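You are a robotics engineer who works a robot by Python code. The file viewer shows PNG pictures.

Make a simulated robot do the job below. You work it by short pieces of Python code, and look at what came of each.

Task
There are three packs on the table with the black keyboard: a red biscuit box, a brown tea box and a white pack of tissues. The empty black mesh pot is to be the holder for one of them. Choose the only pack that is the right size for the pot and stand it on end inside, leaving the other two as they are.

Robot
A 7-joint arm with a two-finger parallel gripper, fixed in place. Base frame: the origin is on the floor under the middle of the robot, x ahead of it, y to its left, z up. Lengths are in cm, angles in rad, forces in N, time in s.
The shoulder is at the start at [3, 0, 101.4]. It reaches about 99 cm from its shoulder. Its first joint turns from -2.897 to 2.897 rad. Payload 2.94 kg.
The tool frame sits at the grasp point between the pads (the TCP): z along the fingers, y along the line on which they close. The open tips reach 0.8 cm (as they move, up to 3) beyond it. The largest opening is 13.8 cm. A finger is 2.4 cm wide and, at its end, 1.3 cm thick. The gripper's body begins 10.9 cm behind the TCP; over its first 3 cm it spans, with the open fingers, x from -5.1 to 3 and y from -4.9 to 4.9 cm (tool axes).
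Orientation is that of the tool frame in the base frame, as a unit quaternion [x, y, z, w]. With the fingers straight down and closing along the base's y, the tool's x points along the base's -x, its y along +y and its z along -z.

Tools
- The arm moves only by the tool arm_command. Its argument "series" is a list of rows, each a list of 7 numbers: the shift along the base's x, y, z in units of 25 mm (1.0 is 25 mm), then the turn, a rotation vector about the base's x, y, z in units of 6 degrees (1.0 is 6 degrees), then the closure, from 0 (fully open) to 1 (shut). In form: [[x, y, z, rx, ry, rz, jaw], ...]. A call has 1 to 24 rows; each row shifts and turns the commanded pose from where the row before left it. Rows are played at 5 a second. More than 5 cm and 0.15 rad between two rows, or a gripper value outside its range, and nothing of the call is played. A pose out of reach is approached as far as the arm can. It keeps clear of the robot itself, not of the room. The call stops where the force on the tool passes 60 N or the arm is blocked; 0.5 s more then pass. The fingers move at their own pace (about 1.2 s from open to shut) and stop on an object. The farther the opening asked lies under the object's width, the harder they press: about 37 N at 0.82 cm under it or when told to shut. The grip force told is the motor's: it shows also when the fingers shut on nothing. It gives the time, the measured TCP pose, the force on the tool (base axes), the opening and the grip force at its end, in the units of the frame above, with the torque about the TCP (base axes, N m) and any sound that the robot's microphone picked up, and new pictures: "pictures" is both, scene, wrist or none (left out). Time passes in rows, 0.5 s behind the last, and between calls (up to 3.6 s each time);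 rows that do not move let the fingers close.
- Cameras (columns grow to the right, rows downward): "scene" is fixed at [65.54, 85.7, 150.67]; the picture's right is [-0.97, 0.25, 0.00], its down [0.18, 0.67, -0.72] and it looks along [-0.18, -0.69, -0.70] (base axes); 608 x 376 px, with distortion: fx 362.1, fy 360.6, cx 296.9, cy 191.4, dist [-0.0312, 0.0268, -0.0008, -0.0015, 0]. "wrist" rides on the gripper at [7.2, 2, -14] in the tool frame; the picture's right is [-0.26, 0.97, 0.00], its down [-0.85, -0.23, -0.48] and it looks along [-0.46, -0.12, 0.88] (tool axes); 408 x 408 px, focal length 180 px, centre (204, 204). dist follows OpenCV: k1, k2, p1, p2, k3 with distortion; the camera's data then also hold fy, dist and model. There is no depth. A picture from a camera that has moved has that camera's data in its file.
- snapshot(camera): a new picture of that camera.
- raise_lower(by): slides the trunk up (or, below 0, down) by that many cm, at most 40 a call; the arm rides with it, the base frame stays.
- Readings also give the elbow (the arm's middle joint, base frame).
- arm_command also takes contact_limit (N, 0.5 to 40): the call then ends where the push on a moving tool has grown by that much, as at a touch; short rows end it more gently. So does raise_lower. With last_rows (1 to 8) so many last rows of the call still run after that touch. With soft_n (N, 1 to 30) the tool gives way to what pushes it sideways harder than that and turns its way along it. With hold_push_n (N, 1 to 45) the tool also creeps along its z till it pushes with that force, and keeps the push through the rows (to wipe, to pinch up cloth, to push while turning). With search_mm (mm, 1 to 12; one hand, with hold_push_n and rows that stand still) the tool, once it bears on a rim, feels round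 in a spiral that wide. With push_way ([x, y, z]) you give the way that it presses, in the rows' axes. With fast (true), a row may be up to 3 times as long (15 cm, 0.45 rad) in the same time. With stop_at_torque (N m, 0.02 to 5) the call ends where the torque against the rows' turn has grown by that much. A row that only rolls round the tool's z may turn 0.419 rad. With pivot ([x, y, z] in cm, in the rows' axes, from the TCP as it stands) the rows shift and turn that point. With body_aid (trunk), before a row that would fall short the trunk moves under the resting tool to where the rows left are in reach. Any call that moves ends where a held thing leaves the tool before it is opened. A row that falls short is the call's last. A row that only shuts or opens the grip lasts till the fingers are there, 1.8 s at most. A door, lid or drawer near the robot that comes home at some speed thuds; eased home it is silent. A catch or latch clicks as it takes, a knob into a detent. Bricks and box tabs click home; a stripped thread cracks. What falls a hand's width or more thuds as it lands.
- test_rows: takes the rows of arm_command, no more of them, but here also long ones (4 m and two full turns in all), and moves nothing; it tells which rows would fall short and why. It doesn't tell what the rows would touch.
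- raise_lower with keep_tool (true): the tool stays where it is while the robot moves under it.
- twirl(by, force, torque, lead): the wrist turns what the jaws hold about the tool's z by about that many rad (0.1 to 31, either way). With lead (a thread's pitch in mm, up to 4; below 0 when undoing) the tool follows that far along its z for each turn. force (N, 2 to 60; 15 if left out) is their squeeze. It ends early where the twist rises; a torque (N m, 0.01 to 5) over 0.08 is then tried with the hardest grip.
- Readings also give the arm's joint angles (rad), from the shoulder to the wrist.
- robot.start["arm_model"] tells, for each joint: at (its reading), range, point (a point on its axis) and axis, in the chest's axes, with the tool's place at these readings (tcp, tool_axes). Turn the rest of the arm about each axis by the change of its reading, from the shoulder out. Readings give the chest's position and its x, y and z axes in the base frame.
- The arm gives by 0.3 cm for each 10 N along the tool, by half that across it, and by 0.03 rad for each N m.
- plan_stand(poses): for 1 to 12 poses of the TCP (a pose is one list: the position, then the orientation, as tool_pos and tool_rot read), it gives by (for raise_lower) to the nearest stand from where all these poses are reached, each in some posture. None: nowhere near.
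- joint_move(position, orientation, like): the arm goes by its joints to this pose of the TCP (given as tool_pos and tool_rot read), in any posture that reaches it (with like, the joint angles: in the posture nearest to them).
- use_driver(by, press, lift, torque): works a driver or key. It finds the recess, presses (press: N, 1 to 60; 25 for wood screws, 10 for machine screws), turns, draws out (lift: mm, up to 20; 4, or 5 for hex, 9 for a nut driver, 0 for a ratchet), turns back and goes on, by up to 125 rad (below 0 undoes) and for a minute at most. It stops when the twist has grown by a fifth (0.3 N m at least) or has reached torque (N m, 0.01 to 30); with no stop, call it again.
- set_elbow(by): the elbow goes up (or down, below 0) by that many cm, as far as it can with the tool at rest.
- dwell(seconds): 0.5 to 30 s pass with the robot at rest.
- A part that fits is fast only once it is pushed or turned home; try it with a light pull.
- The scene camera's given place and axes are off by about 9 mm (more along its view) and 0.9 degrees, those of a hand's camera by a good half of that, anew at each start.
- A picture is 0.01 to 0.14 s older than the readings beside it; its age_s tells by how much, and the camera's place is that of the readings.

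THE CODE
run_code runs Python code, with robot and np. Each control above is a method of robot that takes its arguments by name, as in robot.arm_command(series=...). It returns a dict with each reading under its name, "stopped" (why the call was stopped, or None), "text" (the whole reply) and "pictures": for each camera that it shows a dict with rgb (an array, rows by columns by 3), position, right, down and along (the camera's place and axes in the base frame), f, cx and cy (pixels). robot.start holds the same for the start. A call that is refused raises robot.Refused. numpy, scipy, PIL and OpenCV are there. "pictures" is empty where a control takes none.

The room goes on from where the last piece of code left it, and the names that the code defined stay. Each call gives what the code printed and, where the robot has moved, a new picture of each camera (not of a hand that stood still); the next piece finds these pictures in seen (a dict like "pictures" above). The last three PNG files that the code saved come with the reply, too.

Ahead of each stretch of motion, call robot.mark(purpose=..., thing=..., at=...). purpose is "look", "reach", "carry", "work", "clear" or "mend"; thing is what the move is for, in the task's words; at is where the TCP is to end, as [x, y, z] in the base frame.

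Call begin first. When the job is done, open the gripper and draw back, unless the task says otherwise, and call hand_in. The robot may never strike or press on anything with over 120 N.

Request:
begin()

```text
The code runs in /workdir/runs/start0.
time: 0.0
tool_pos: [46.85, -9.0, 108.29]
tool_rot: [0.0, 1.0, 0.0, 0.0]
ft_force: [0.3, 0.4, -0.5]
wrist_torque: [0.03, -0.01, 0.01]
grip_width: 13.8
finger_force: 0.1
joint angles: [0.131, 0.176, -0.087, 1.515, 0.016, 1.45, -0.218]
elbow: [12.45, -1.57, 136.0]
trunk travel left (down, up): [-23.4, 21.9]
chest position: [-0.05, 0.14, 101.49]
chest axes: [[1.0, 0.0004, 0.0], [-0.0004, 1.0, 0.0], [0.0, 0.0, 1.0]]
at 0 s; pictures: scene, wrist
```

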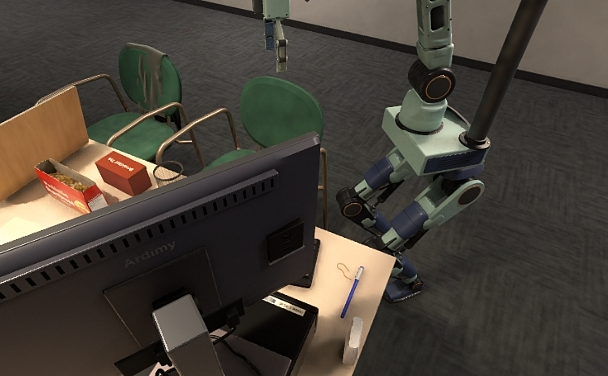

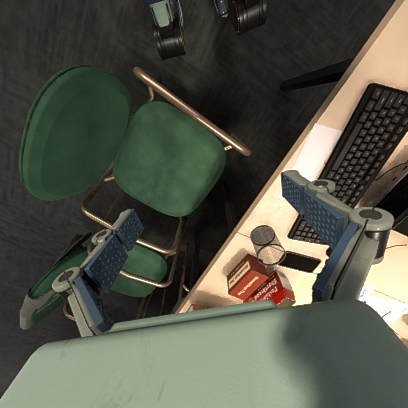

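```python
import cv2, json
from PIL import Image
S=robot.start
for k,v in S.items():
    if k!='pictures': print(k, v)
for c,p in S['pictures'].items():
    print(c,{k:(v if k!='rgb' else v.shape) for k,v in p.items()})
def crop(p,box,s,name):
    im=Image.fromarray(p['rgb']).crop(box)
    im=im.resize((im.width*s,im.height*s),Image.BICUBIC); im.save(name)
P0=S['pictures']
crop(P0['scene'],(0,100,220,260),5,'a.png')
crop(P0['wrist'],(170,190,350,330),6,'b.png')
```

```text
stopped None
text time: 0.0
tool_pos: [46.85, -9.0, 108.29]
tool_rot: [0.0, 1.0, 0.0, 0.0]
ft_force: [0.3, 0.4, -0.5]
wrist_torque: [0.03, -0.01, 0.01]
grip_width: 13.8
finger_force: 0.1
joint angles: [0.131, 0.176, -0.087, 1.515, 0.016, 1.45, -0.218]
elbow: [12.45, -1.57, 136.0]
trunk travel left (down, up): [-23.4, 21.9]
chest position: [-0.05, 0.14, 101.49]
chest axes: [[1.0, 0.0004, 0.0], [-0.0004, 1.0, 0.0], [0.0, 0.0, 1.0]]
time 0.0
tool_pos [46.85, -9.0, 108.29]
tool_rot [0.0, 1.0, 0.0, 0.0]
ft_force [0.3, 0.4, -0.5]
wrist_torque [0.03, -0.01, 0.01]
grip_width 13.8
finger_force 0.1
joint angles [0.131, 0.176, -0.087, 1.515, 0.016, 1.45, -0.218]
elbow [12.45, -1.57, 136.0]
trunk travel left (down, up) [-23.4, 21.9]
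chest position [-0.05, 0.14, 101.49]
chest axes [[1.0, 0.0004, 0.0], [-0.0004, 1.0, 0.0], [0.0, 0.0, 1.0]]
arm_model {'at': [0.1309, 0.17593, -0.08692, 1.51582, 0.01553, 1.45054, -0.21869], 'range': [[-2.86234, 2.86234], [-1.46608, 2.05949], [-2.56563, 2.56563], [0.03491, 2.56563], [-2.86234, 2.86234], [-2.00713, 2.00713], [-3.00197, 3.00197]], 'point': [[3.0, 0.0, -14.0], [3.0, 0.0, 0.0], [4.87, -0.25, 10.63], [12.53, -1.55, 34.85], [23.8, -4.0, 36.9], [46.87, -9.12, 34.05], [46.87, -9.12, 27.05]], 'axis': [[0.0, 0.0, -1.0], [0.1305, 0.9914, 0.0], [0.1735, -0.0228, 0.9846], [0.2148, 0.9765, -0.0152], [0.9692, -0.215, -0.1199], [0.2166, 0.9763, 0.0002], [0.0002, 0.0002, -1.0]], 'slides': [False, False, False, False, False, False, False], 'tcp': [46.87, -9.11, 6.85], 'tool_axes': [[-1.0, -0.0003, -0.0002], [-0.0003, 1.0, 0.0002], [0.0002, 0.0002, -1.0]]}
scene {'position': array([ 65.54,  85.7 , 150.67]), 'right': array([-0.967 ,  0.2546,  0.    ]), 'down': array([ 0.1773,  0.6733, -0.7178]), 'along': array([-0.1828, -0.6942, -0.6962]), 'f': 362.1, 'cx': 296.9, 'cy': 191.4, 'fy': 360.6, 'dist': array([-0.0312,  0.0268, -0.0008, -0.0015,  0.    ]), 'model': 'radial', 'age_s': 0.106, 'rgb': (376, 608, 3)}
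wrist {'position': array([ 39.71,  -7.27, 122.38]), 'right': array([0.2615, 0.9651, 0.0011]), 'down': array([ 0.8486, -0.2305,  0.4761]), 'along': array([ 0.4597, -0.1235, -0.8794]), 'f': 180.2, 'cx': 204.0, 'cy': 204.0, 'age_s': 0.076, 'rgb': (408, 408, 3)}
at 0 s; pictures: a.png, b.png
```

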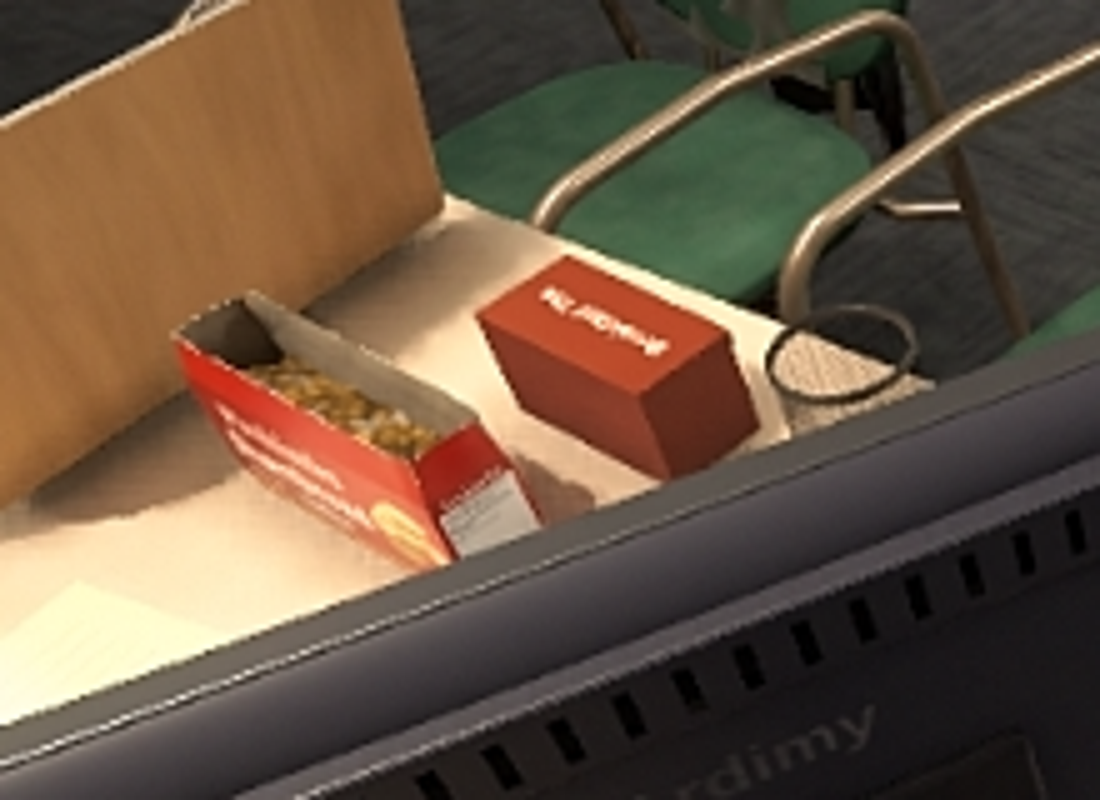

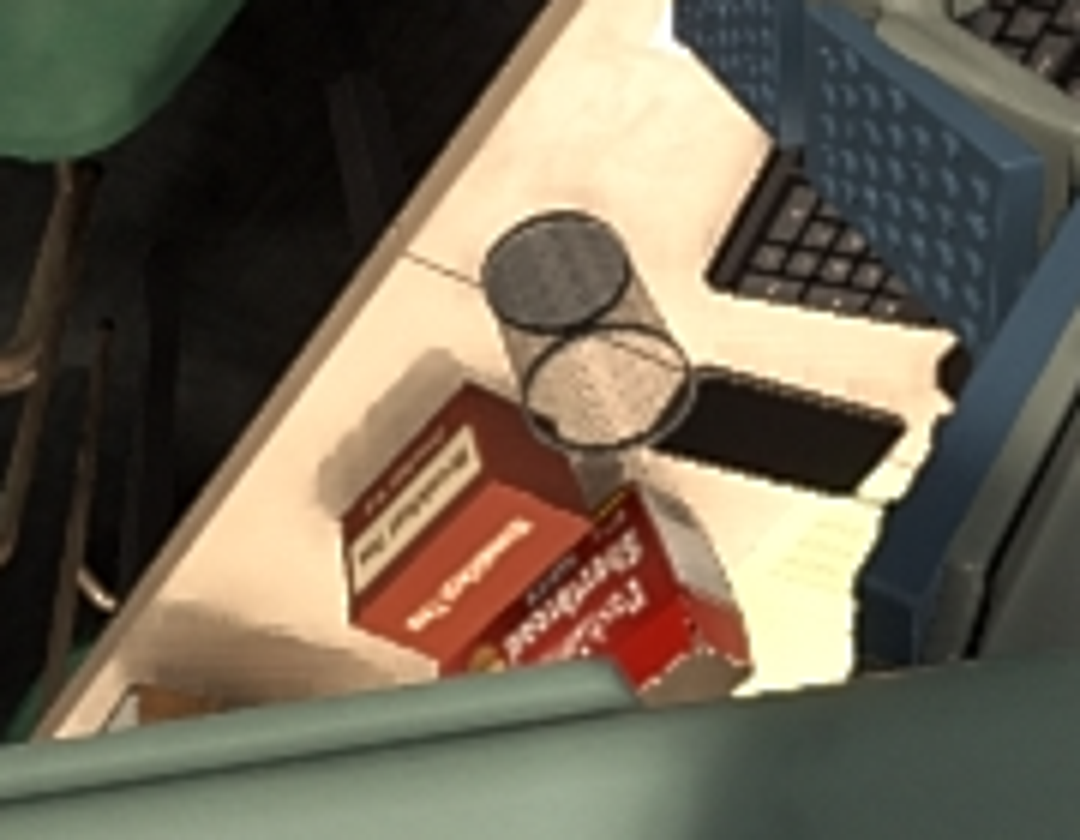

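```python
crop(P0['scene'],(250,210,430,376),6,'a.png')
crop(P0['wrist'],(250,0,408,240),5,'b.png')
crop(P0['scene'],(0,0,608,376),2,'c.png')
```

```text
at 0 s; pictures: a.png, b.png, c.png
```

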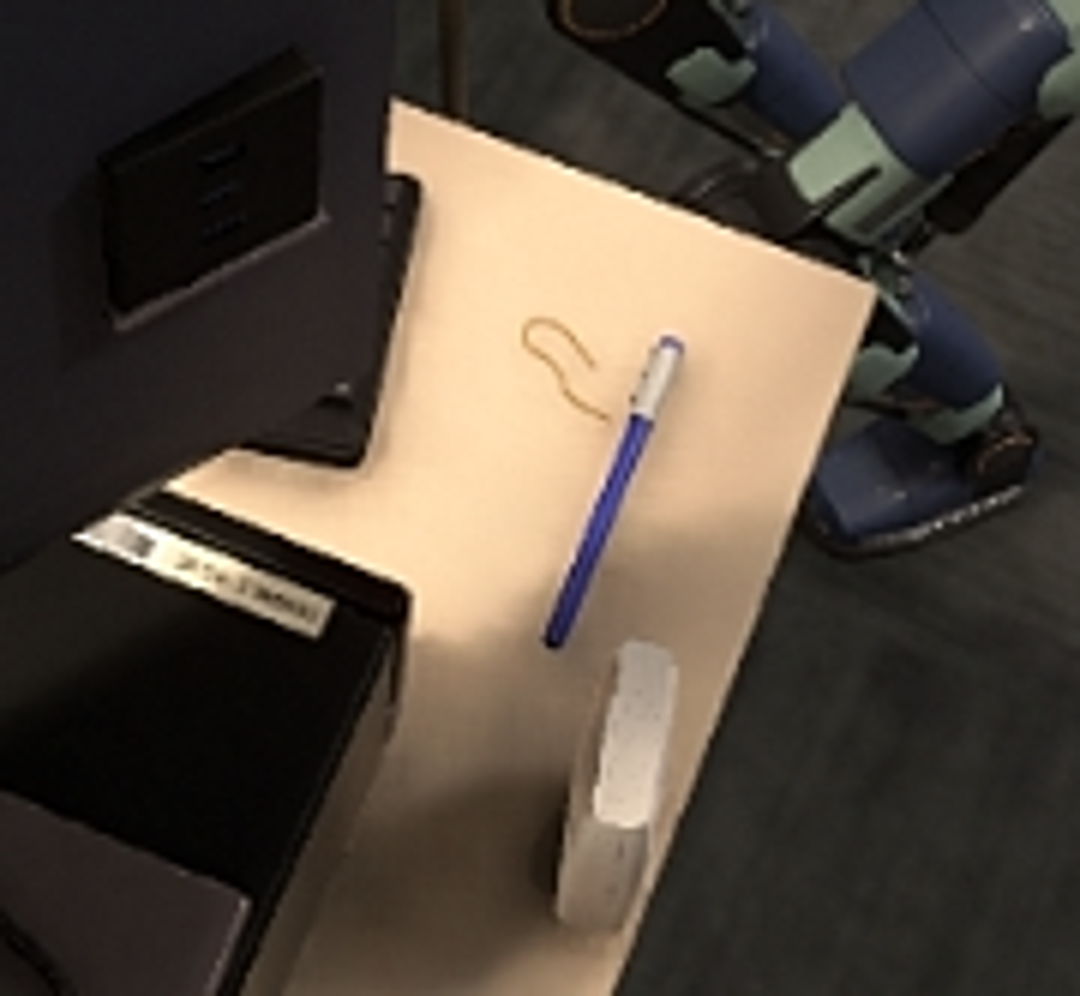

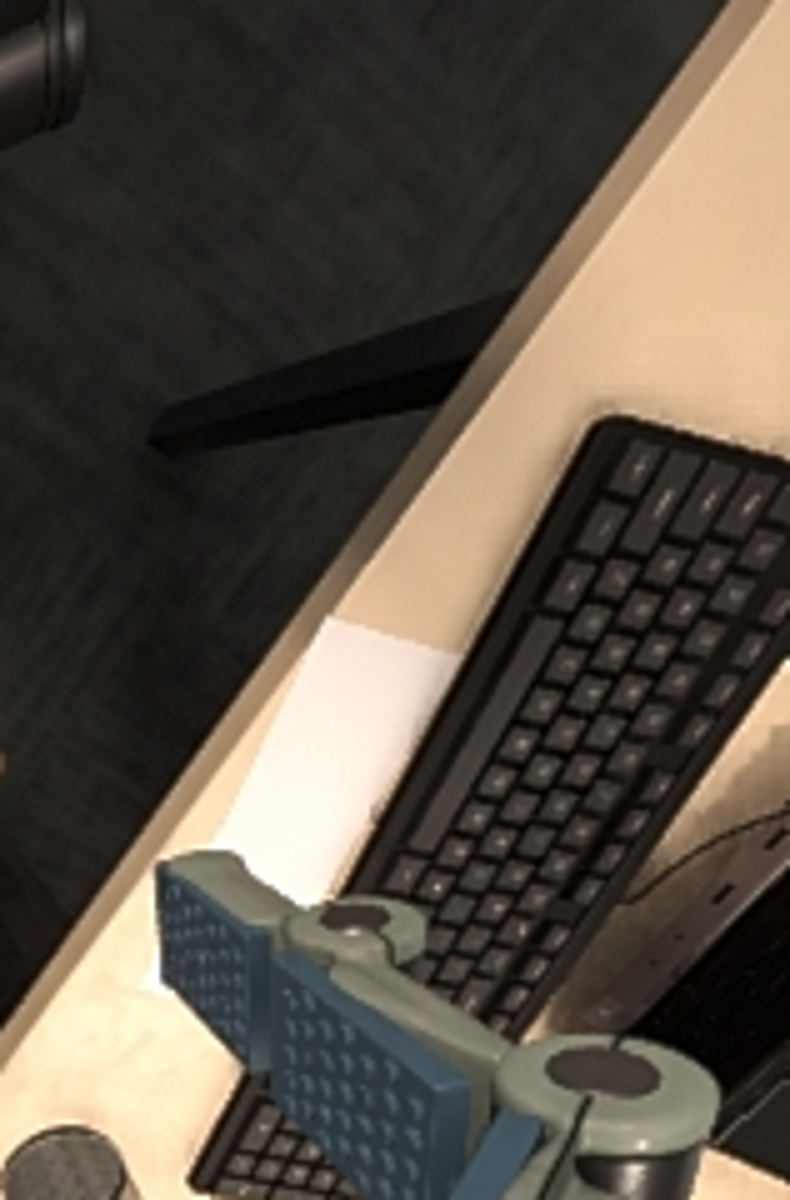

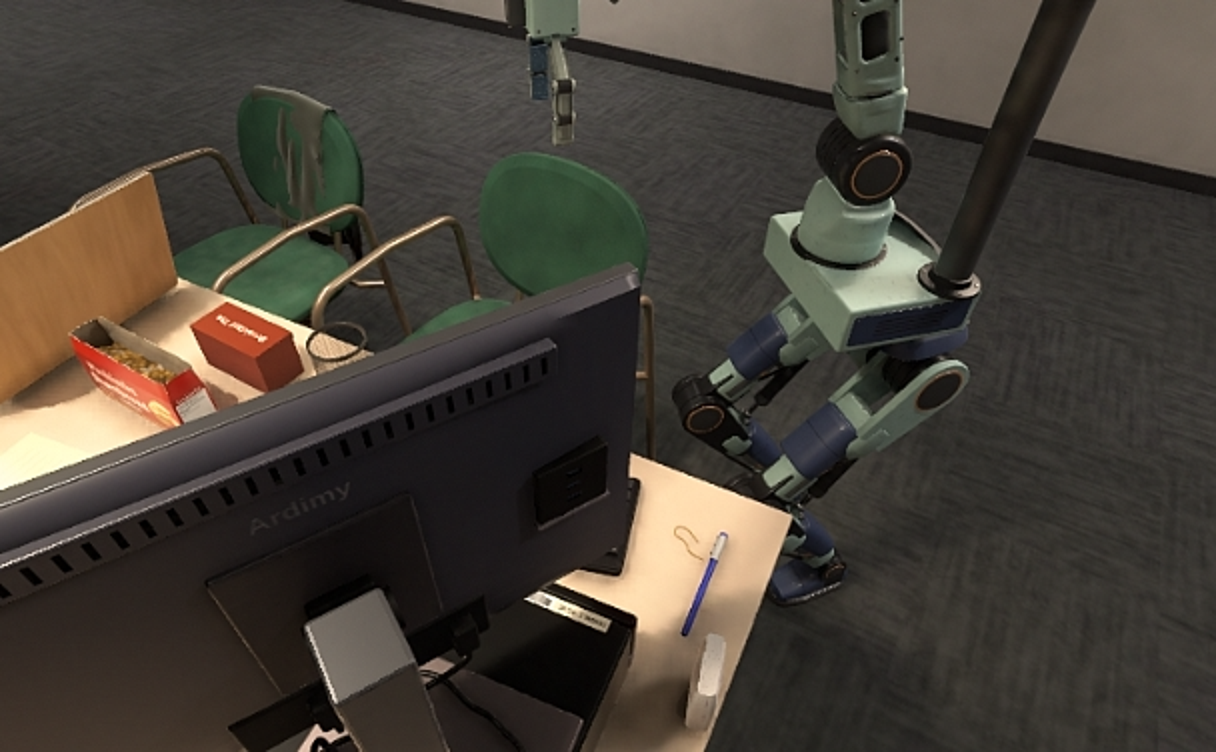

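```python
from scipy.spatial.transform import Rotation as R
def ray(p,u,v):
    if 'dist' in p:
        K=np.array([[p['f'],0,p['cx']],[0,p['fy'],p['cy']],[0,0,1]])
        x,y=cv2.undistortPoints(np.array([[[u,v]]],float),K,np.array(p['dist']))[0,0]
    else:
        x,y=(u-p['cx'])/p['f'],(v-p['cy'])/p['f']
    d=np.array(p['along'])+x*np.array(p['right'])+y*np.array(p['down'])
    return np.array(p['position'],float),d/np.linalg.norm(d)
def onz(p,u,v,z):
    o,d=ray(p,u,v); return o+d*(z-o[2])/d[2]
def proj(p,X):
    X=np.atleast_2d(X)-np.array(p['position'])
    x=X@p['right'];y=X@p['down'];z=X@p['along']
    x=x/z;y=y/z
    if 'dist' in p:
        k1,k2,p1,p2,k3=p['dist'];r2=x*x+y*y;g=1+k1*r2+k2*r2*r2
        x,y=x*g+2*p1*x*y+p2*(r2+2*x*x),y*g+p1*(r2+2*y*y)+2*p2*x*y
    return np.c_[p['cx']+p['f']*x,p['cy']+p.get('fy',p['f'])*y]
def tri(obs):
    A=np.zeros((3,3));b=np.zeros(3);rs=[]
    for p,u,v in obs:
        o,d=ray(p,u,v);M=np.eye(3)-np.outer(d,d);A+=M;b+=M@o;rs.append((o,M))
    X=np.linalg.solve(A,b)
    return X,[round(float(np.linalg.norm(M@(X-o))),2) for o,M in rs]
np.set_printoptions(precision=2,suppress=True)
sc,wr=P0['scene'],P0['wrist']
def cs(u,v,x0,y0,s): return (x0+u/s-0.5,y0+v/s-0.5)
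s1=lambda u,v:(sc,*cs(u,v,0,100,5))
w1=lambda u,v:(wr,*cs(u,v,170,190,6))
s2=lambda u,v:(sc,*cs(u,v,250,210,6))
w2=lambda u,v:(wr,*cs(u,v,250,0,5))
for n,a,b in [('tea top a',s1(728,333),w1(490,480)),('tea top b',s1(638,394),w1(592,520)),('tea top c',s1(567,256),w1(350,622)),('tea bot',s1(760,428),w1(468,383)),('pot rim',s1(841,355),w1(608,386)),('kb',s2(420,178),w2(598,414))]:
    print(n,*tri([a,b]))
for z in (72,74,76):
    print(z)
    for n,a in [('corner',s2(877,288)),('edge',s2(392,100)),('edge2',s2(615,995)),('tb1',s2(558,922)),('tb2',s2(622,932)),('pen',s2(552,645)),('pen2',s2(672,340)),('potbase',w1(556,270)),('wedge',w1(585,0)),('wedge',w1(55,735)),('wedge',w2(775,0))]:
        print(n,onz(*a,z))
crop(P0['scene'],(325,305,385,375),14,'a.png')
```

```text
tea top a [87.99 -4.7  81.77] [0.11, 0.11]
tea top b [92.52  0.16 82.  ] [0.29, 0.29]
tea top c [ 97.68 -14.35  81.96] [0.36, 0.36]
tea bot [88.15 -4.33 74.45] [0.08, 0.08]
pot rim [81.    1.53 83.64] [0.2, 0.2]
kb [44.59 29.16 74.73] [0.14, 0.14]
72
corner [26.11 38.18 72.  ]
edge [43.58 22.33 72.  ]
edge2 [47.79 62.91 72.  ]
tb1 [48.86 60.1  72.  ]
tb2 [46.81 61.   72.  ]
pen [45.56 50.25 72.  ]
pen2 [35.85 38.38 72.  ]
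potbase [83.1   2.13 72.  ]
wedge [66.23  5.5  72.  ]
wedge [118.69 -40.96  72.  ]
wedge [32.17 35.77 72.  ]
74
corner [27.11 39.38 74.  ]
edge [44.14 23.94 74.  ]
edge2 [48.24 63.49 74.  ]
tb1 [49.28 60.75 74.  ]
tb2 [47.28 61.63 74.  ]
pen [46.07 51.15 74.  ]
pen2 [36.61 39.59 74.  ]
potbase [81.38  1.76 74.  ]
wedge [65.18  4.99 74.  ]
wedge [115.55 -39.62  74.  ]
wedge [32.47 34.06 74.  ]
76
corner [28.12 40.59 76.  ]
edge [44.7  25.55 76.  ]
edge2 [48.7  64.07 76.  ]
tb1 [49.7 61.4 76. ]
tb2 [47.76 62.26 76.  ]
pen [46.58 52.05 76.  ]
pen2 [37.36 40.79 76.  ]
potbase [79.66  1.39 76.  ]
wedge [64.12  4.48 76.  ]
wedge [112.42 -38.28  76.  ]
wedge [32.77 32.36 76.  ]
at 0 s; pictures: a.png
```

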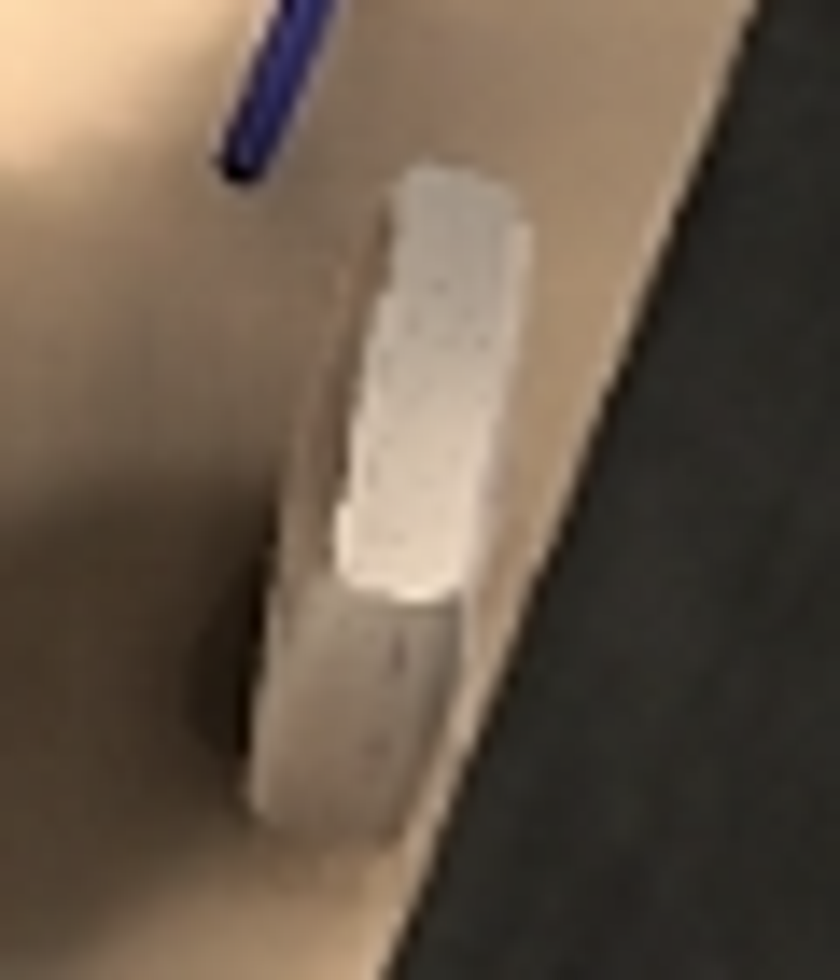

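```python
s3=lambda u,v:(sc,*cs(u,v,325,305,14))
print('bottom',onz(*s3(250,815),74),onz(*s3(395,845),74))
for z in (79,81,83,84,85,86):
    print(z,[onz(*s3(*q),z)[:2] for q in [(335,580),(462,600),(530,190),(405,160)]])
print('pot base',[onz(*w1(*q),74.3)[:2] for q in [(483,278),(630,262),(565,210),(548,330)]])
print('pot rim',[onz(*w1(*q),83.7)[:2] for q in [(524,392),(693,378),(618,325),(598,448)]])
print('pot rim s',[onz(*s1(*q),83.7)[:2] for q in [(768,365),(914,345),(850,307),(830,402)]])
# monitor
for z in (105,110,115,120,125):
    print(z,onz(sc,318,133,z),onz(sc,0,247,z))
for z in (80,85,90,95):
    print(z,onz(sc,312,270,z))
```

```text
bottom [49.28 60.66 74.  ] [47.38 61.61 74.  ]
79 [array([48.08, 59.54]), array([46.44, 60.27]), array([43.19, 54.76]), array([44.83, 53.83])]
81 [array([48.56, 60.27]), array([46.98, 60.98]), array([43.82, 55.63]), array([45.41, 54.72])]
83 [array([49.05, 61.  ]), array([47.51, 61.69]), array([44.44, 56.49]), array([45.99, 55.61])]
84 [array([49.3 , 61.37]), array([47.78, 62.05]), array([44.75, 56.92]), array([46.28, 56.05])]
85 [array([49.54, 61.73]), array([48.04, 62.4 ]), array([45.06, 57.35]), array([46.56, 56.5 ])]
86 [array([49.78, 62.1 ]), array([48.31, 62.76]), array([45.38, 57.78]), array([46.85, 56.94])]
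pot base [array([80.61, -2.3 ]), array([81.64,  5.73]), array([77.18,  2.63]), array([85.35,  0.77])]
pot rim [array([80.  , -2.37]), array([81.22,  5.52]), array([76.98,  2.35]), array([84.71,  0.71])]
pot rim s [array([85.15,  1.21]), array([77.11,  1.53]), array([80.62, -2.93]), array([81.77,  5.31])]
105 [ 44.43  23.6  105.  ] [101.82  40.53 105.  ]
110 [ 46.75  30.4  110.  ] [ 97.85  45.47 110.  ]
115 [ 49.06  37.2  115.  ] [ 93.87  50.42 115.  ]
120 [ 51.37  44.   120.  ] [ 89.9   55.37 120.  ]
125 [ 53.68  50.8  125.  ] [ 85.93  60.31 125.  ]
80 [50.25 41.25 80.  ]
85 [51.33 44.4  85.  ]
90 [52.41 47.54 90.  ]
95 [53.5  50.69 95.  ]
at 0 s; pictures: none, as the robot has not moved
```

```python
R0=R.from_quat([0,1,0,0])
def ori(yaw,tilt):
    return R.from_euler('z',yaw,degrees=True)*R.from_euler('y',-tilt,degrees=True)*R0
print(ori(60,25).as_matrix())
def pose(p,yaw,tilt): return [float(x) for x in p]+[float(x) for x in ori(yaw,tilt).as_quat()]
def rows_from(p0,r0,seq):
    rows=[];p0=np.array(p0,float)
    for p,r,j in seq:
        p=np.array(p,float)
        rows.append([float(x) for x in np.r_[(p-p0)/2.5,np.degrees((r*r0.inv()).as_rotvec())/6,j]]);p0,r0=p,r
    return rows
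for t in (15,20,25,30,35):
    print('tilt',t)
    print(robot.plan_stand(poses=[pose((47,59,82),60,t),pose((47,59,88),60,t),pose((81,1.6,96),0,t),pose((81,1.6,82.5),0,t)])['text'])
    seq=[((34,36,103),ori(55,t),.5),((47,59,82),ori(60,t),.5),((44,54,95),ori(60,t),.5),((36,34,98),ori(45,t),.5),((60,10,98),ori(10,t),.5),((81,1.6,96),ori(0,t),.5),((81,1.6,82.5),ori(0,t),.5)]
    print(robot.test_rows(series=rows_from(S['tool_pos'],R0,seq))['text'])
crop(P0['scene'],(245,0,315,80),12,'a.png')
crop(P0['wrist'],(0,140,408,408),3,'b.png')
```

```text
[[-0.45 -0.87  0.21]
 [-0.78  0.5   0.37]
 [-0.42  0.   -0.91]]
tilt 15
by: None
would fall short: row 6, 7 (row 6: the arm is stretched; short by 2.8 cm and 0.017 rad; another posture of the arm reaches the last pose; with body_aid the robot looks for a place from which the rows are in reach)
tilt 20
by: None
every row is in reach
tilt 25
by: 10.0
every row is in reach
tilt 30
by: 10.0
every row is in reach
tilt 35
by: 10.0
every row is in reach
at 0 s; pictures: scene, wrist, a.png, b.png
```

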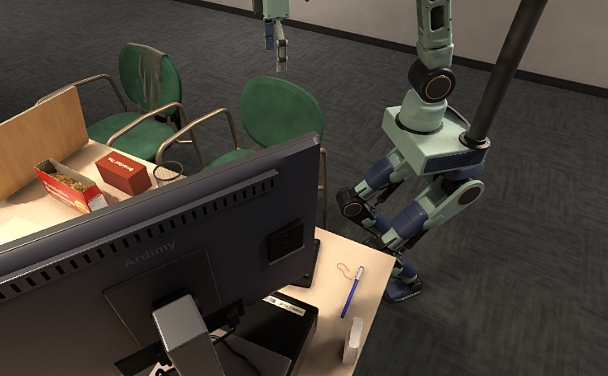

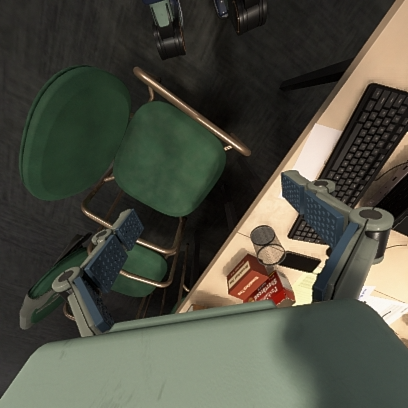

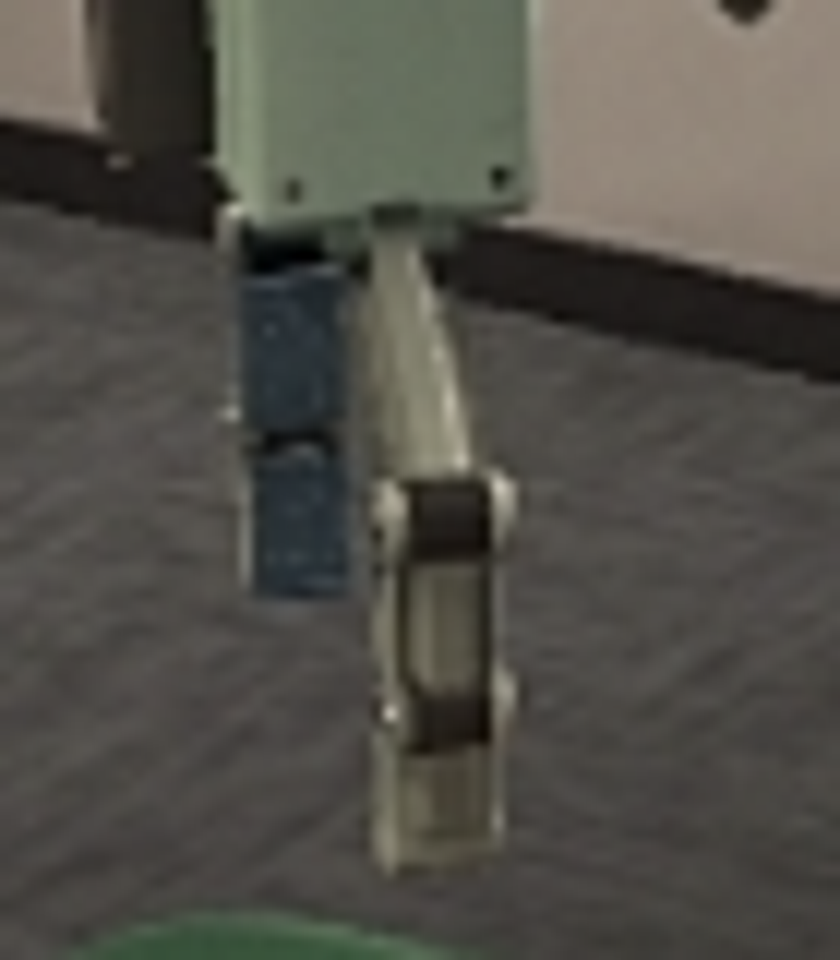

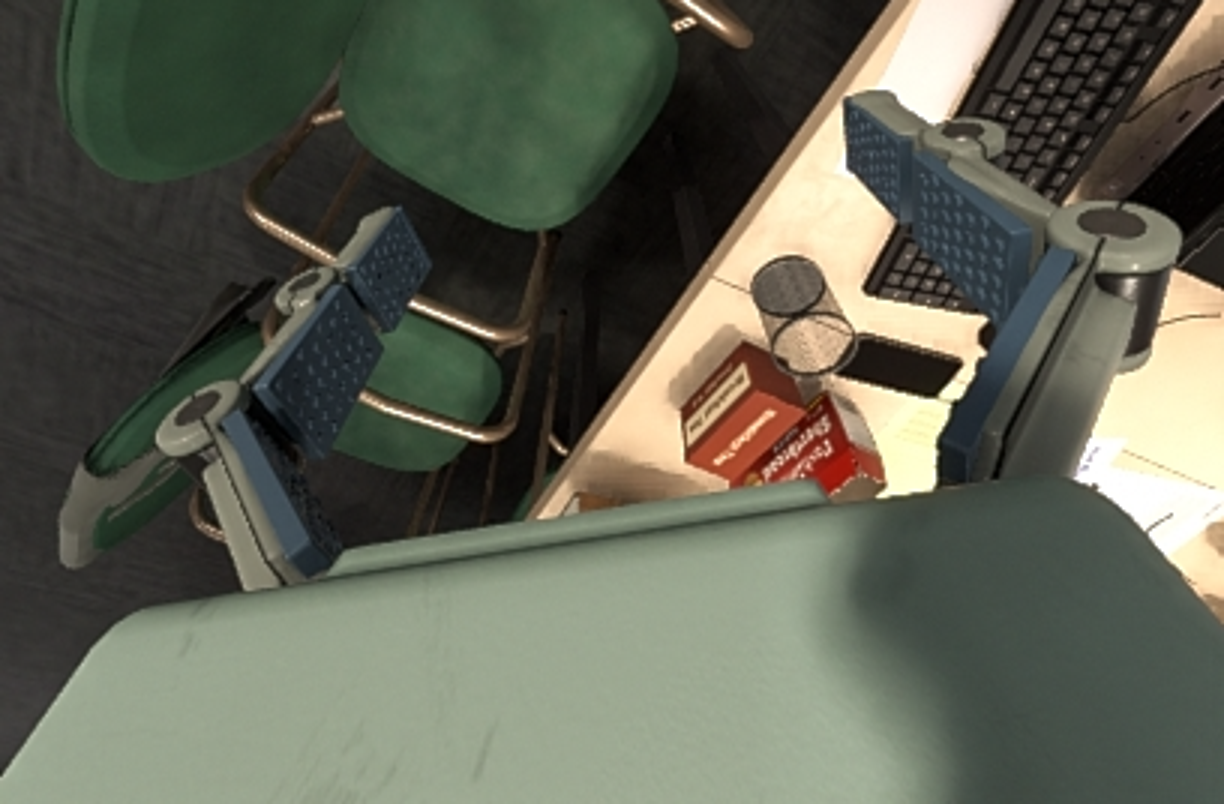

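```python
from scipy.interpolate import CubicSpline, PchipInterpolator
def path(wps,n,ease=True):
    # wps rows: x,y,z,yaw,tilt,jaw
    W=np.array(wps,float)
    d=np.r_[0,np.cumsum(np.maximum(np.linalg.norm(np.diff(W[:,:3],axis=0),axis=1),np.linalg.norm(np.diff(W[:,3:5],axis=0),axis=1)*0.58))]
    f=PchipInterpolator(d/d[-1],W)
    t=(np.arange(n)+.5)/n
    v=np.minimum(1,np.minimum(t,1-t)/0.22) if ease else np.ones(n)
    return f(np.cumsum(v)/v.sum())
def mkrows(st,Q):
    rows=rows_from(st['tool_pos'],R.from_quat(st['tool_rot']),[(q[:3],ori(q[3],q[4]),float(np.clip(q[5],0,1))) for q in Q])
    a=np.array(rows);print('max step',np.linalg.norm(a[:,:3],axis=1).max()*2.5,np.radians(np.linalg.norm(a[:,3:6],axis=1).max()*6))
    return rows
Q=path([[46.85,-9,108.29,0,0,0],[41,16,106,30,13,.3],[34,37,102,56,25,.5]],15)
rows=mkrows(S,Q)
print(robot.test_rows(series=rows)['text'])
robot.mark(purpose='reach',thing='white pack of tissues',at=[46.5,58,84.5])
st=robot.arm_command(series=rows,pictures='both');print(st['text'])
P1=st['pictures']
crop(P1['wrist'],(0,0,408,408),3,'a.png')
```

```text
max step 4.129395775345006 0.09151018113244039
every row is in reach
time: 6.3
tool_pos: [34.05, 36.76, 101.87]
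tool_rot: [-0.458, 0.862, 0.101, 0.192]
ft_force: [-0.2, 0.1, 0.2]
wrist_torque: [0.05, 0.05, 0.01]
grip_width: 6.86
finger_force: 0.0
joint angles: [-2.04, -0.012, -1.192, 1.984, 0.065, 0.728, -0.173]
elbow: [5.6, 2.24, 137.55]
joints allow a turn about the tool's z of: [0.0, -3.84]
trunk travel left (down, up): [-23.4, 21.9]
chest position: [-0.05, 0.13, 101.51]
chest axes: [[1.0, 0.0, 0.0], [0.0, 1.0, 0.0002], [0.0, -0.0002, 1.0]]
at 6 s; pictures: scene, wrist, a.png
```

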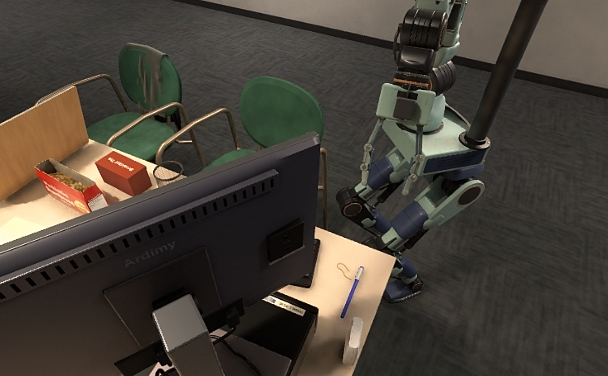

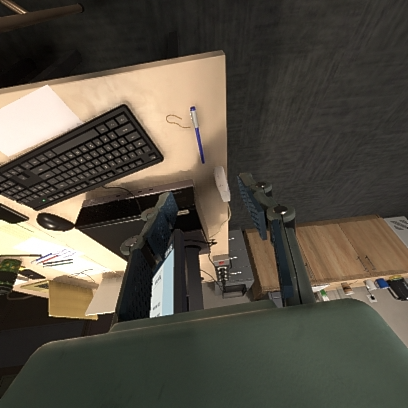

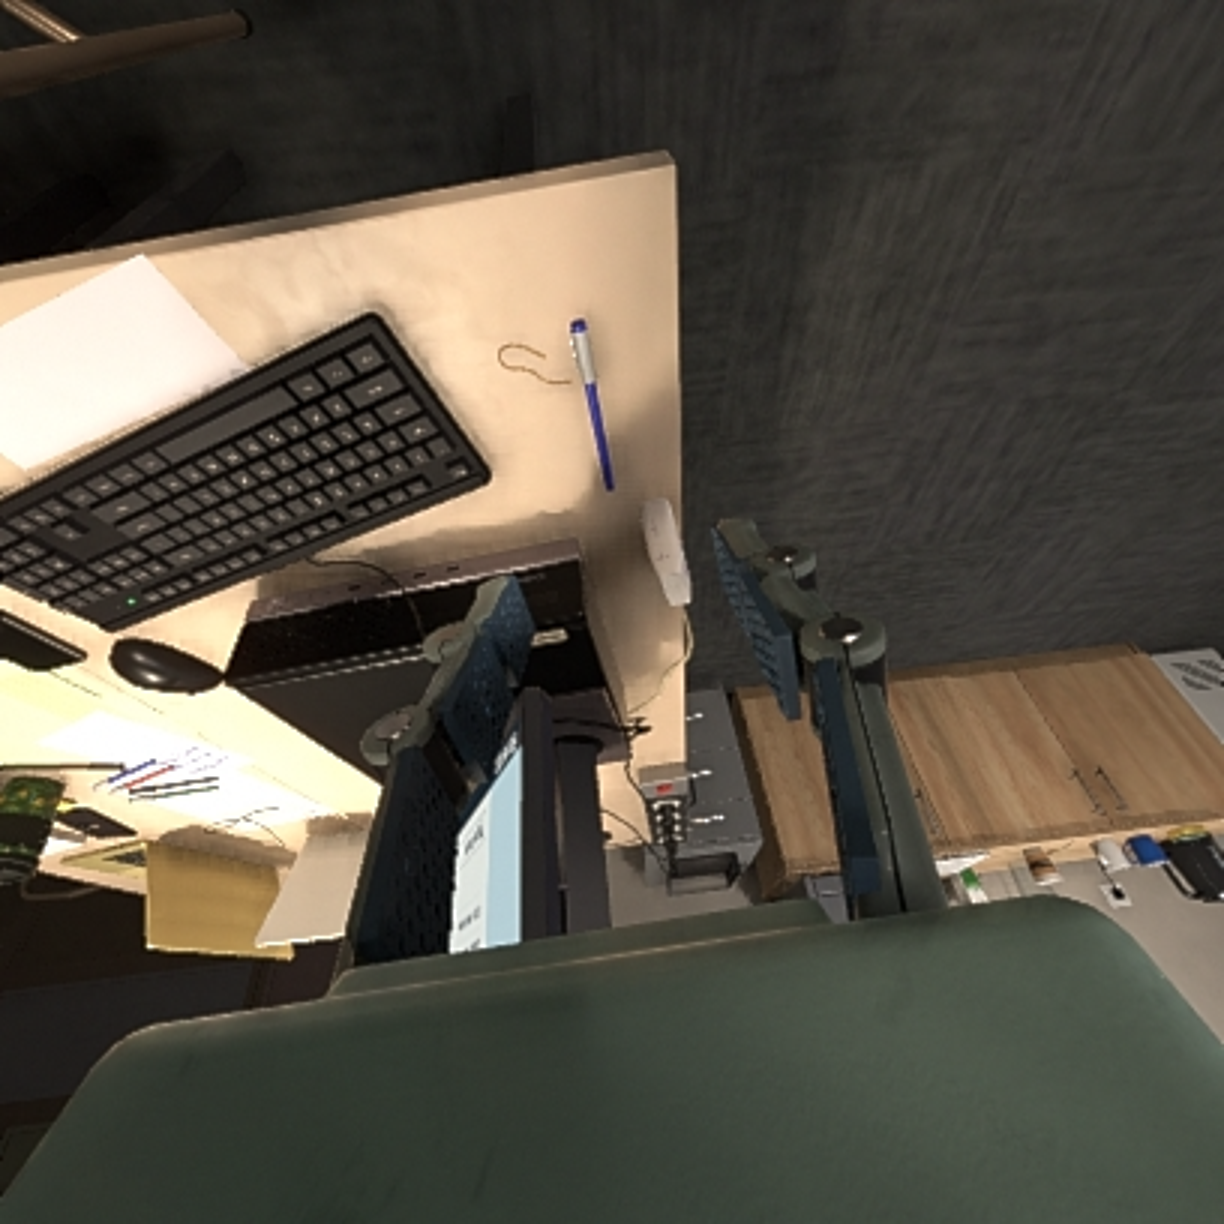

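```python
wb=P1['wrist']
w3=lambda u,v:(wb,*cs(u,v,0,0,3))
print({k:v for k,v in wb.items() if k!='rgb'})
for n,o in [('corner',[s2(877,288),w3(676,166)]),('pen tip',[s2(552,645),w3(611,490)]),('pen cap',[s2(672,340),w3(577,321)]),('kb',[s2(420,178),w2(598,414),w3(378,313)]),('kb2',[s2(360,467),w3(492,481)]),('band',[s2(610,418),w3(569,381)]),('paper',[w2(328,618),w3(141,256)]),('mon bot',[s2(355,385),w3(545,690)])]:
    print(n,*tri(o))
# monitor vertical edge: xy intersection
def xyint(a,b):
    o1,d1=ray(*a);o2,d2=ray(*b)
    t=np.linalg.solve(np.c_[d1[:2],-d2[:2]],(o2-o1)[:2]);return o1+t[0]*d1,o2+t[1]*d2
print(xyint((sc,316,132),w3(522,900)),xyint((sc,320,140),w3(558,900)))
print(xyint((sc,277,175),w3(608,900)))
crop(wb,(200,155,250,215),16,'a.png')
crop(P1['scene'],(340,60,460,210),7,'b.png')
```

```text
{'position': array([ 25.33,  27.44, 111.68]), 'right': array([-0.67,  0.74,  0.11]), 'down': array([0.51, 0.34, 0.79]), 'along': array([ 0.55,  0.58, -0.6 ]), 'f': 180.2, 'cx': 204.0, 'cy': 204.0, 'age_s': 0.079}
corner [26.87 39.16 73.6 ] [0.05, 0.05]
pen tip [46.08 51.32 74.27] [0.08, 0.08]
pen cap [36.73 39.88 74.44] [0.05, 0.05]
kb [44.49 29.46 74.6 ] [0.31, 0.31, 0.47]
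kb2 [51.06 42.44 74.74] [0.01, 0.01]
band [40.48 42.36 73.88] [0.07, 0.07]
paper [50.37 18.44 73.4 ] [0.11, 0.11]
mon bot [53.56 49.07 91.41] [0.01, 0.01]
(array([ 52.38,  46.11, 121.77]), array([ 52.38,  46.11, 105.81])) (array([ 52.66,  48.77, 122.33]), array([ 52.66,  48.77, 105.67]))
(array([ 60.77,  60.12, 127.69]), array([ 60.77,  60.12, 103.73]))
at 6 s; pictures: a.png, b.png
```

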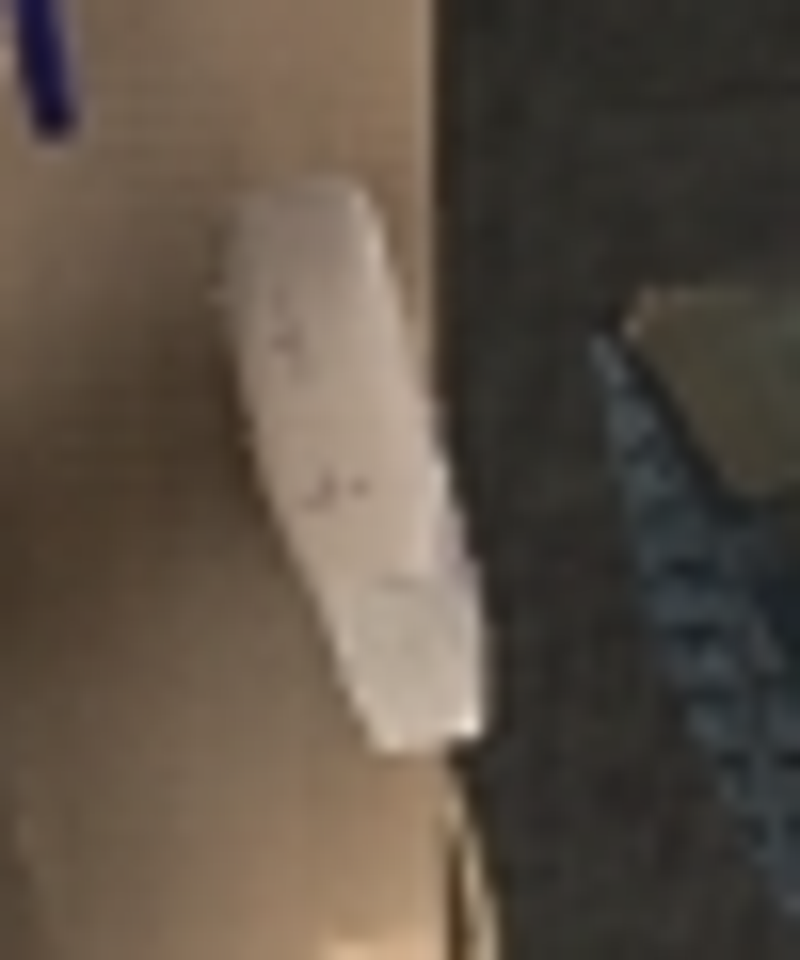

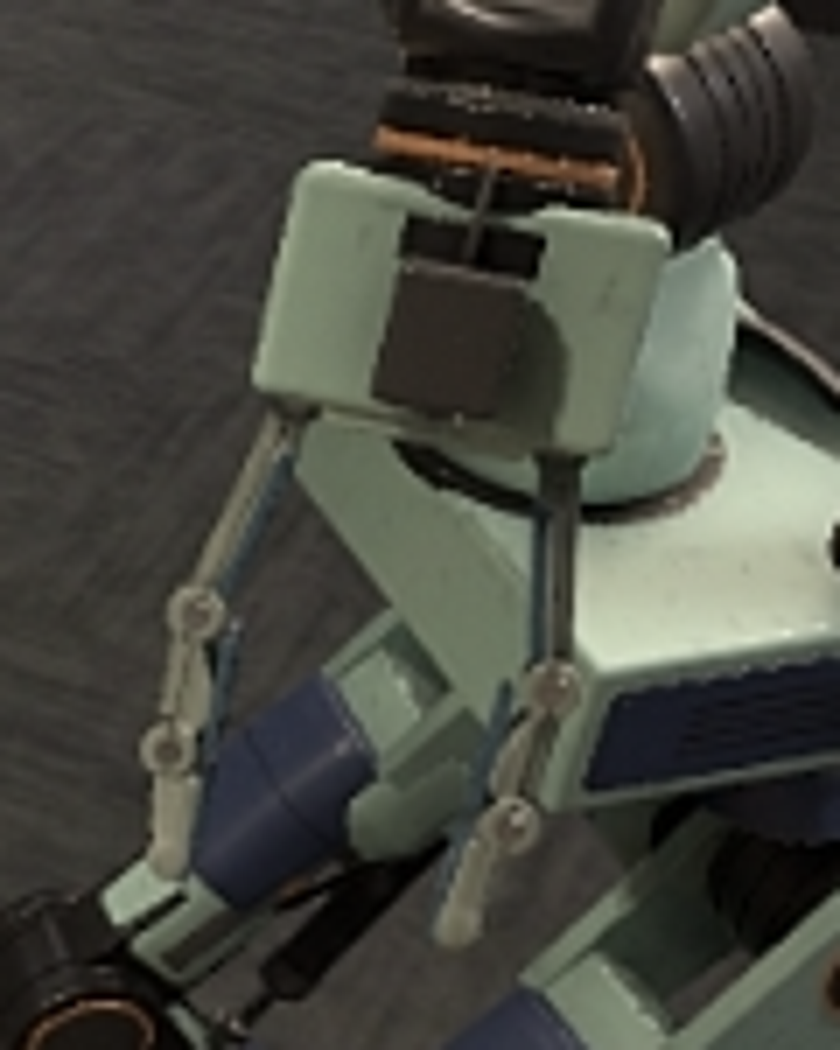

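```python
w4=lambda u,v:(wb,*cs(u,v,200,155,16))
s4=lambda u,v:(P1['scene'],*cs(u,v,340,60,7))
T=[]
for n,o in [('far L',[s3(335,580),w4(375,750)]),('far R',[s3(462,600),w4(485,738)]),('near R',[s3(520,188),w4(470,585)]),('near L',[s3(405,162),w4(335,595)])]:
    X,e=tri(o);T.append(X);print(n,X,e)
T=np.array(T);print(T.mean(0)); d=T[:2].mean(0)-T[2:].mean(0);print(np.degrees(np.arctan2(d[1],d[0])),np.linalg.norm(d))
print('near bottom',onz(*w4(235,200),73.8),onz(*w4(360,175),73.8))
def totool(st,X): return R.from_quat(st['tool_rot']).inv().apply(np.array(X)-st['tool_pos'])
def toolcam(st,p):
    r=R.from_quat(st['tool_rot']).inv()
    q=dict(p);q['position']=totool(st,p['position'])
    for k in('right','down','along'):q[k]=r.apply(p[k])
    return q
def onax(p,u,v,ax,val):
    o,d=ray(p,u,v);return o+d*(val-o[ax])/d[ax]
tc=toolcam(st,wb);print(tc['position'])
print('tip R',onax(tc,*cs(712,528,0,0,3),1,3.43),'tip L',onax(tc,*cs(514,577,0,0,3),1,-3.43),onax(tc,*cs(535,625,0,0,3),1,-3.43))
print('tip R',onax(tc,*cs(712,528,0,0,3),0,1.2),'tip L',onax(tc,*cs(514,577,0,0,3),0,1.2),onax(tc,*cs(535,625,0,0,3),0,-1.2))
ts=toolcam(st,P1['scene'])
for q in [(185,880),(440,940),(168,748),(512,825),(195,612),(550,690),(255,390),(608,452),(375,135),(400,20),(660,30)]: print(q,onax(ts,*cs(*q,340,60,7),0,0))
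tc0=toolcam(S,wr)
print('open',onax(tc0,*cs(400,208,0,140,3),1,-6.9),onax(tc0,*cs(432,265,0,140,3),1,-6.9),onax(tc0,*cs(843,100,0,140,3),1,6.9),onax(tc0,*cs(847,168,0,140,3),1,6.9))
```

```text
far L [48.75 60.38 81.44] [0.1, 0.1]
far R [47.2  61.28 81.83] [0.0, 0.0]
near R [44.24 56.62 82.98] [0.38, 0.38]
near L [45.74 55.55 82.58] [0.17, 0.17]
[46.48 58.46 82.21]
57.801805803967234 5.719501808267814
near bottom [45.5 55.1 73.8] [43.78 56.47 73.8 ]
[  7.26   1.99 -14.23]
tip R [1.12 3.43 1.53] tip L [ 0.58 -3.43  2.98] [-1.56 -3.43  3.23]
tip R [1.2  3.41 1.33] tip L [ 1.2  -2.93  1.4 ] [-1.2  -3.21  2.52]
(185, 880) [ 0.   -3.29  3.19]
(440, 940) [0.   4.28 3.23]
(168, 748) [ 0.   -4.6  -0.67]
(512, 825) [ 0.    5.41 -0.61]
(195, 612) [ 0.   -4.66 -4.8 ]
(550, 690) [ 0.    5.46 -4.67]
(255, 390) [  0.    -4.32 -11.32]
(608, 452) [  0.     5.34 -11.41]
(375, 135) [  0.    -2.61 -18.54]
(400, 20) [  0.    -2.62 -21.51]
(660, 30) [  0.     3.91 -22.2 ]
open [ 0.73 -6.9   0.56] [-1.6  -6.9   0.66] [0.42 6.9  1.15] [-1.91  6.9   1.23]
at 6 s; pictures: none, as the robot has not moved
```

```python
st1=st
Q=path([[34,37,102,56,25,.5],[40,48.7,97.5,58,24,.56],[45.0,55.9,89.8,58,24,.62]],11)
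rows=mkrows(st,Q)
print(robot.test_rows(series=rows)['text'])
robot.mark(purpose='reach',thing='white pack of tissues',at=[46.5,58.4,83.5])
st=robot.arm_command(series=rows,pictures='both');print(st['text'])
P2=st['pictures'];st2=st
crop(P2['wrist'],(0,0,408,408),3,'a.png')
crop(P2['wrist'],(140,130,280,270),8,'b.png')
crop(P2['scene'],(290,180,430,376),6,'c.png')
```

```text
max step 3.04870607699755 0.011452770365149153
would fall short: row 3, 4, 5, 6, 7, 8, 9, 10, 11 (row 3: joint 1 at its end (1 is at the shoulder); short by 0.9 cm and 0.0 rad; another posture of the arm reaches the last pose; with body_aid the robot looks for a place from which the rows are in reach)
time: 8.5
tool_pos: [35.89, 41.24, 101.04]
tool_rot: [-0.466, 0.859, 0.102, 0.185]
ft_force: [-0.1, -0.1, -0.3]
wrist_torque: [-0.02, 0.02, 0.0]
grip_width: 6.55
finger_force: 0.1
joint angles: [-2.864, -0.613, -1.571, 1.847, -0.853, 0.97, 0.553]
elbow: [23.71, -2.34, 131.24]
out of reach, approached as far as the arm can: row 3 (row 3: joint 1 at its end (1 is at the shoulder); short by 0.8 cm and 0.0 rad)
joints allow a turn about the tool's z of: [2.443, -3.491]
trunk travel left (down, up): [-23.5, 21.9]
chest position: [-0.06, 0.14, 101.49]
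chest axes: [[1.0, 0.0, 0.0002], [0.0, 1.0, 0.0], [-0.0002, 0.0, 1.0]]
at 9 s; pictures: scene, wrist, a.png, b.png, c.png
```

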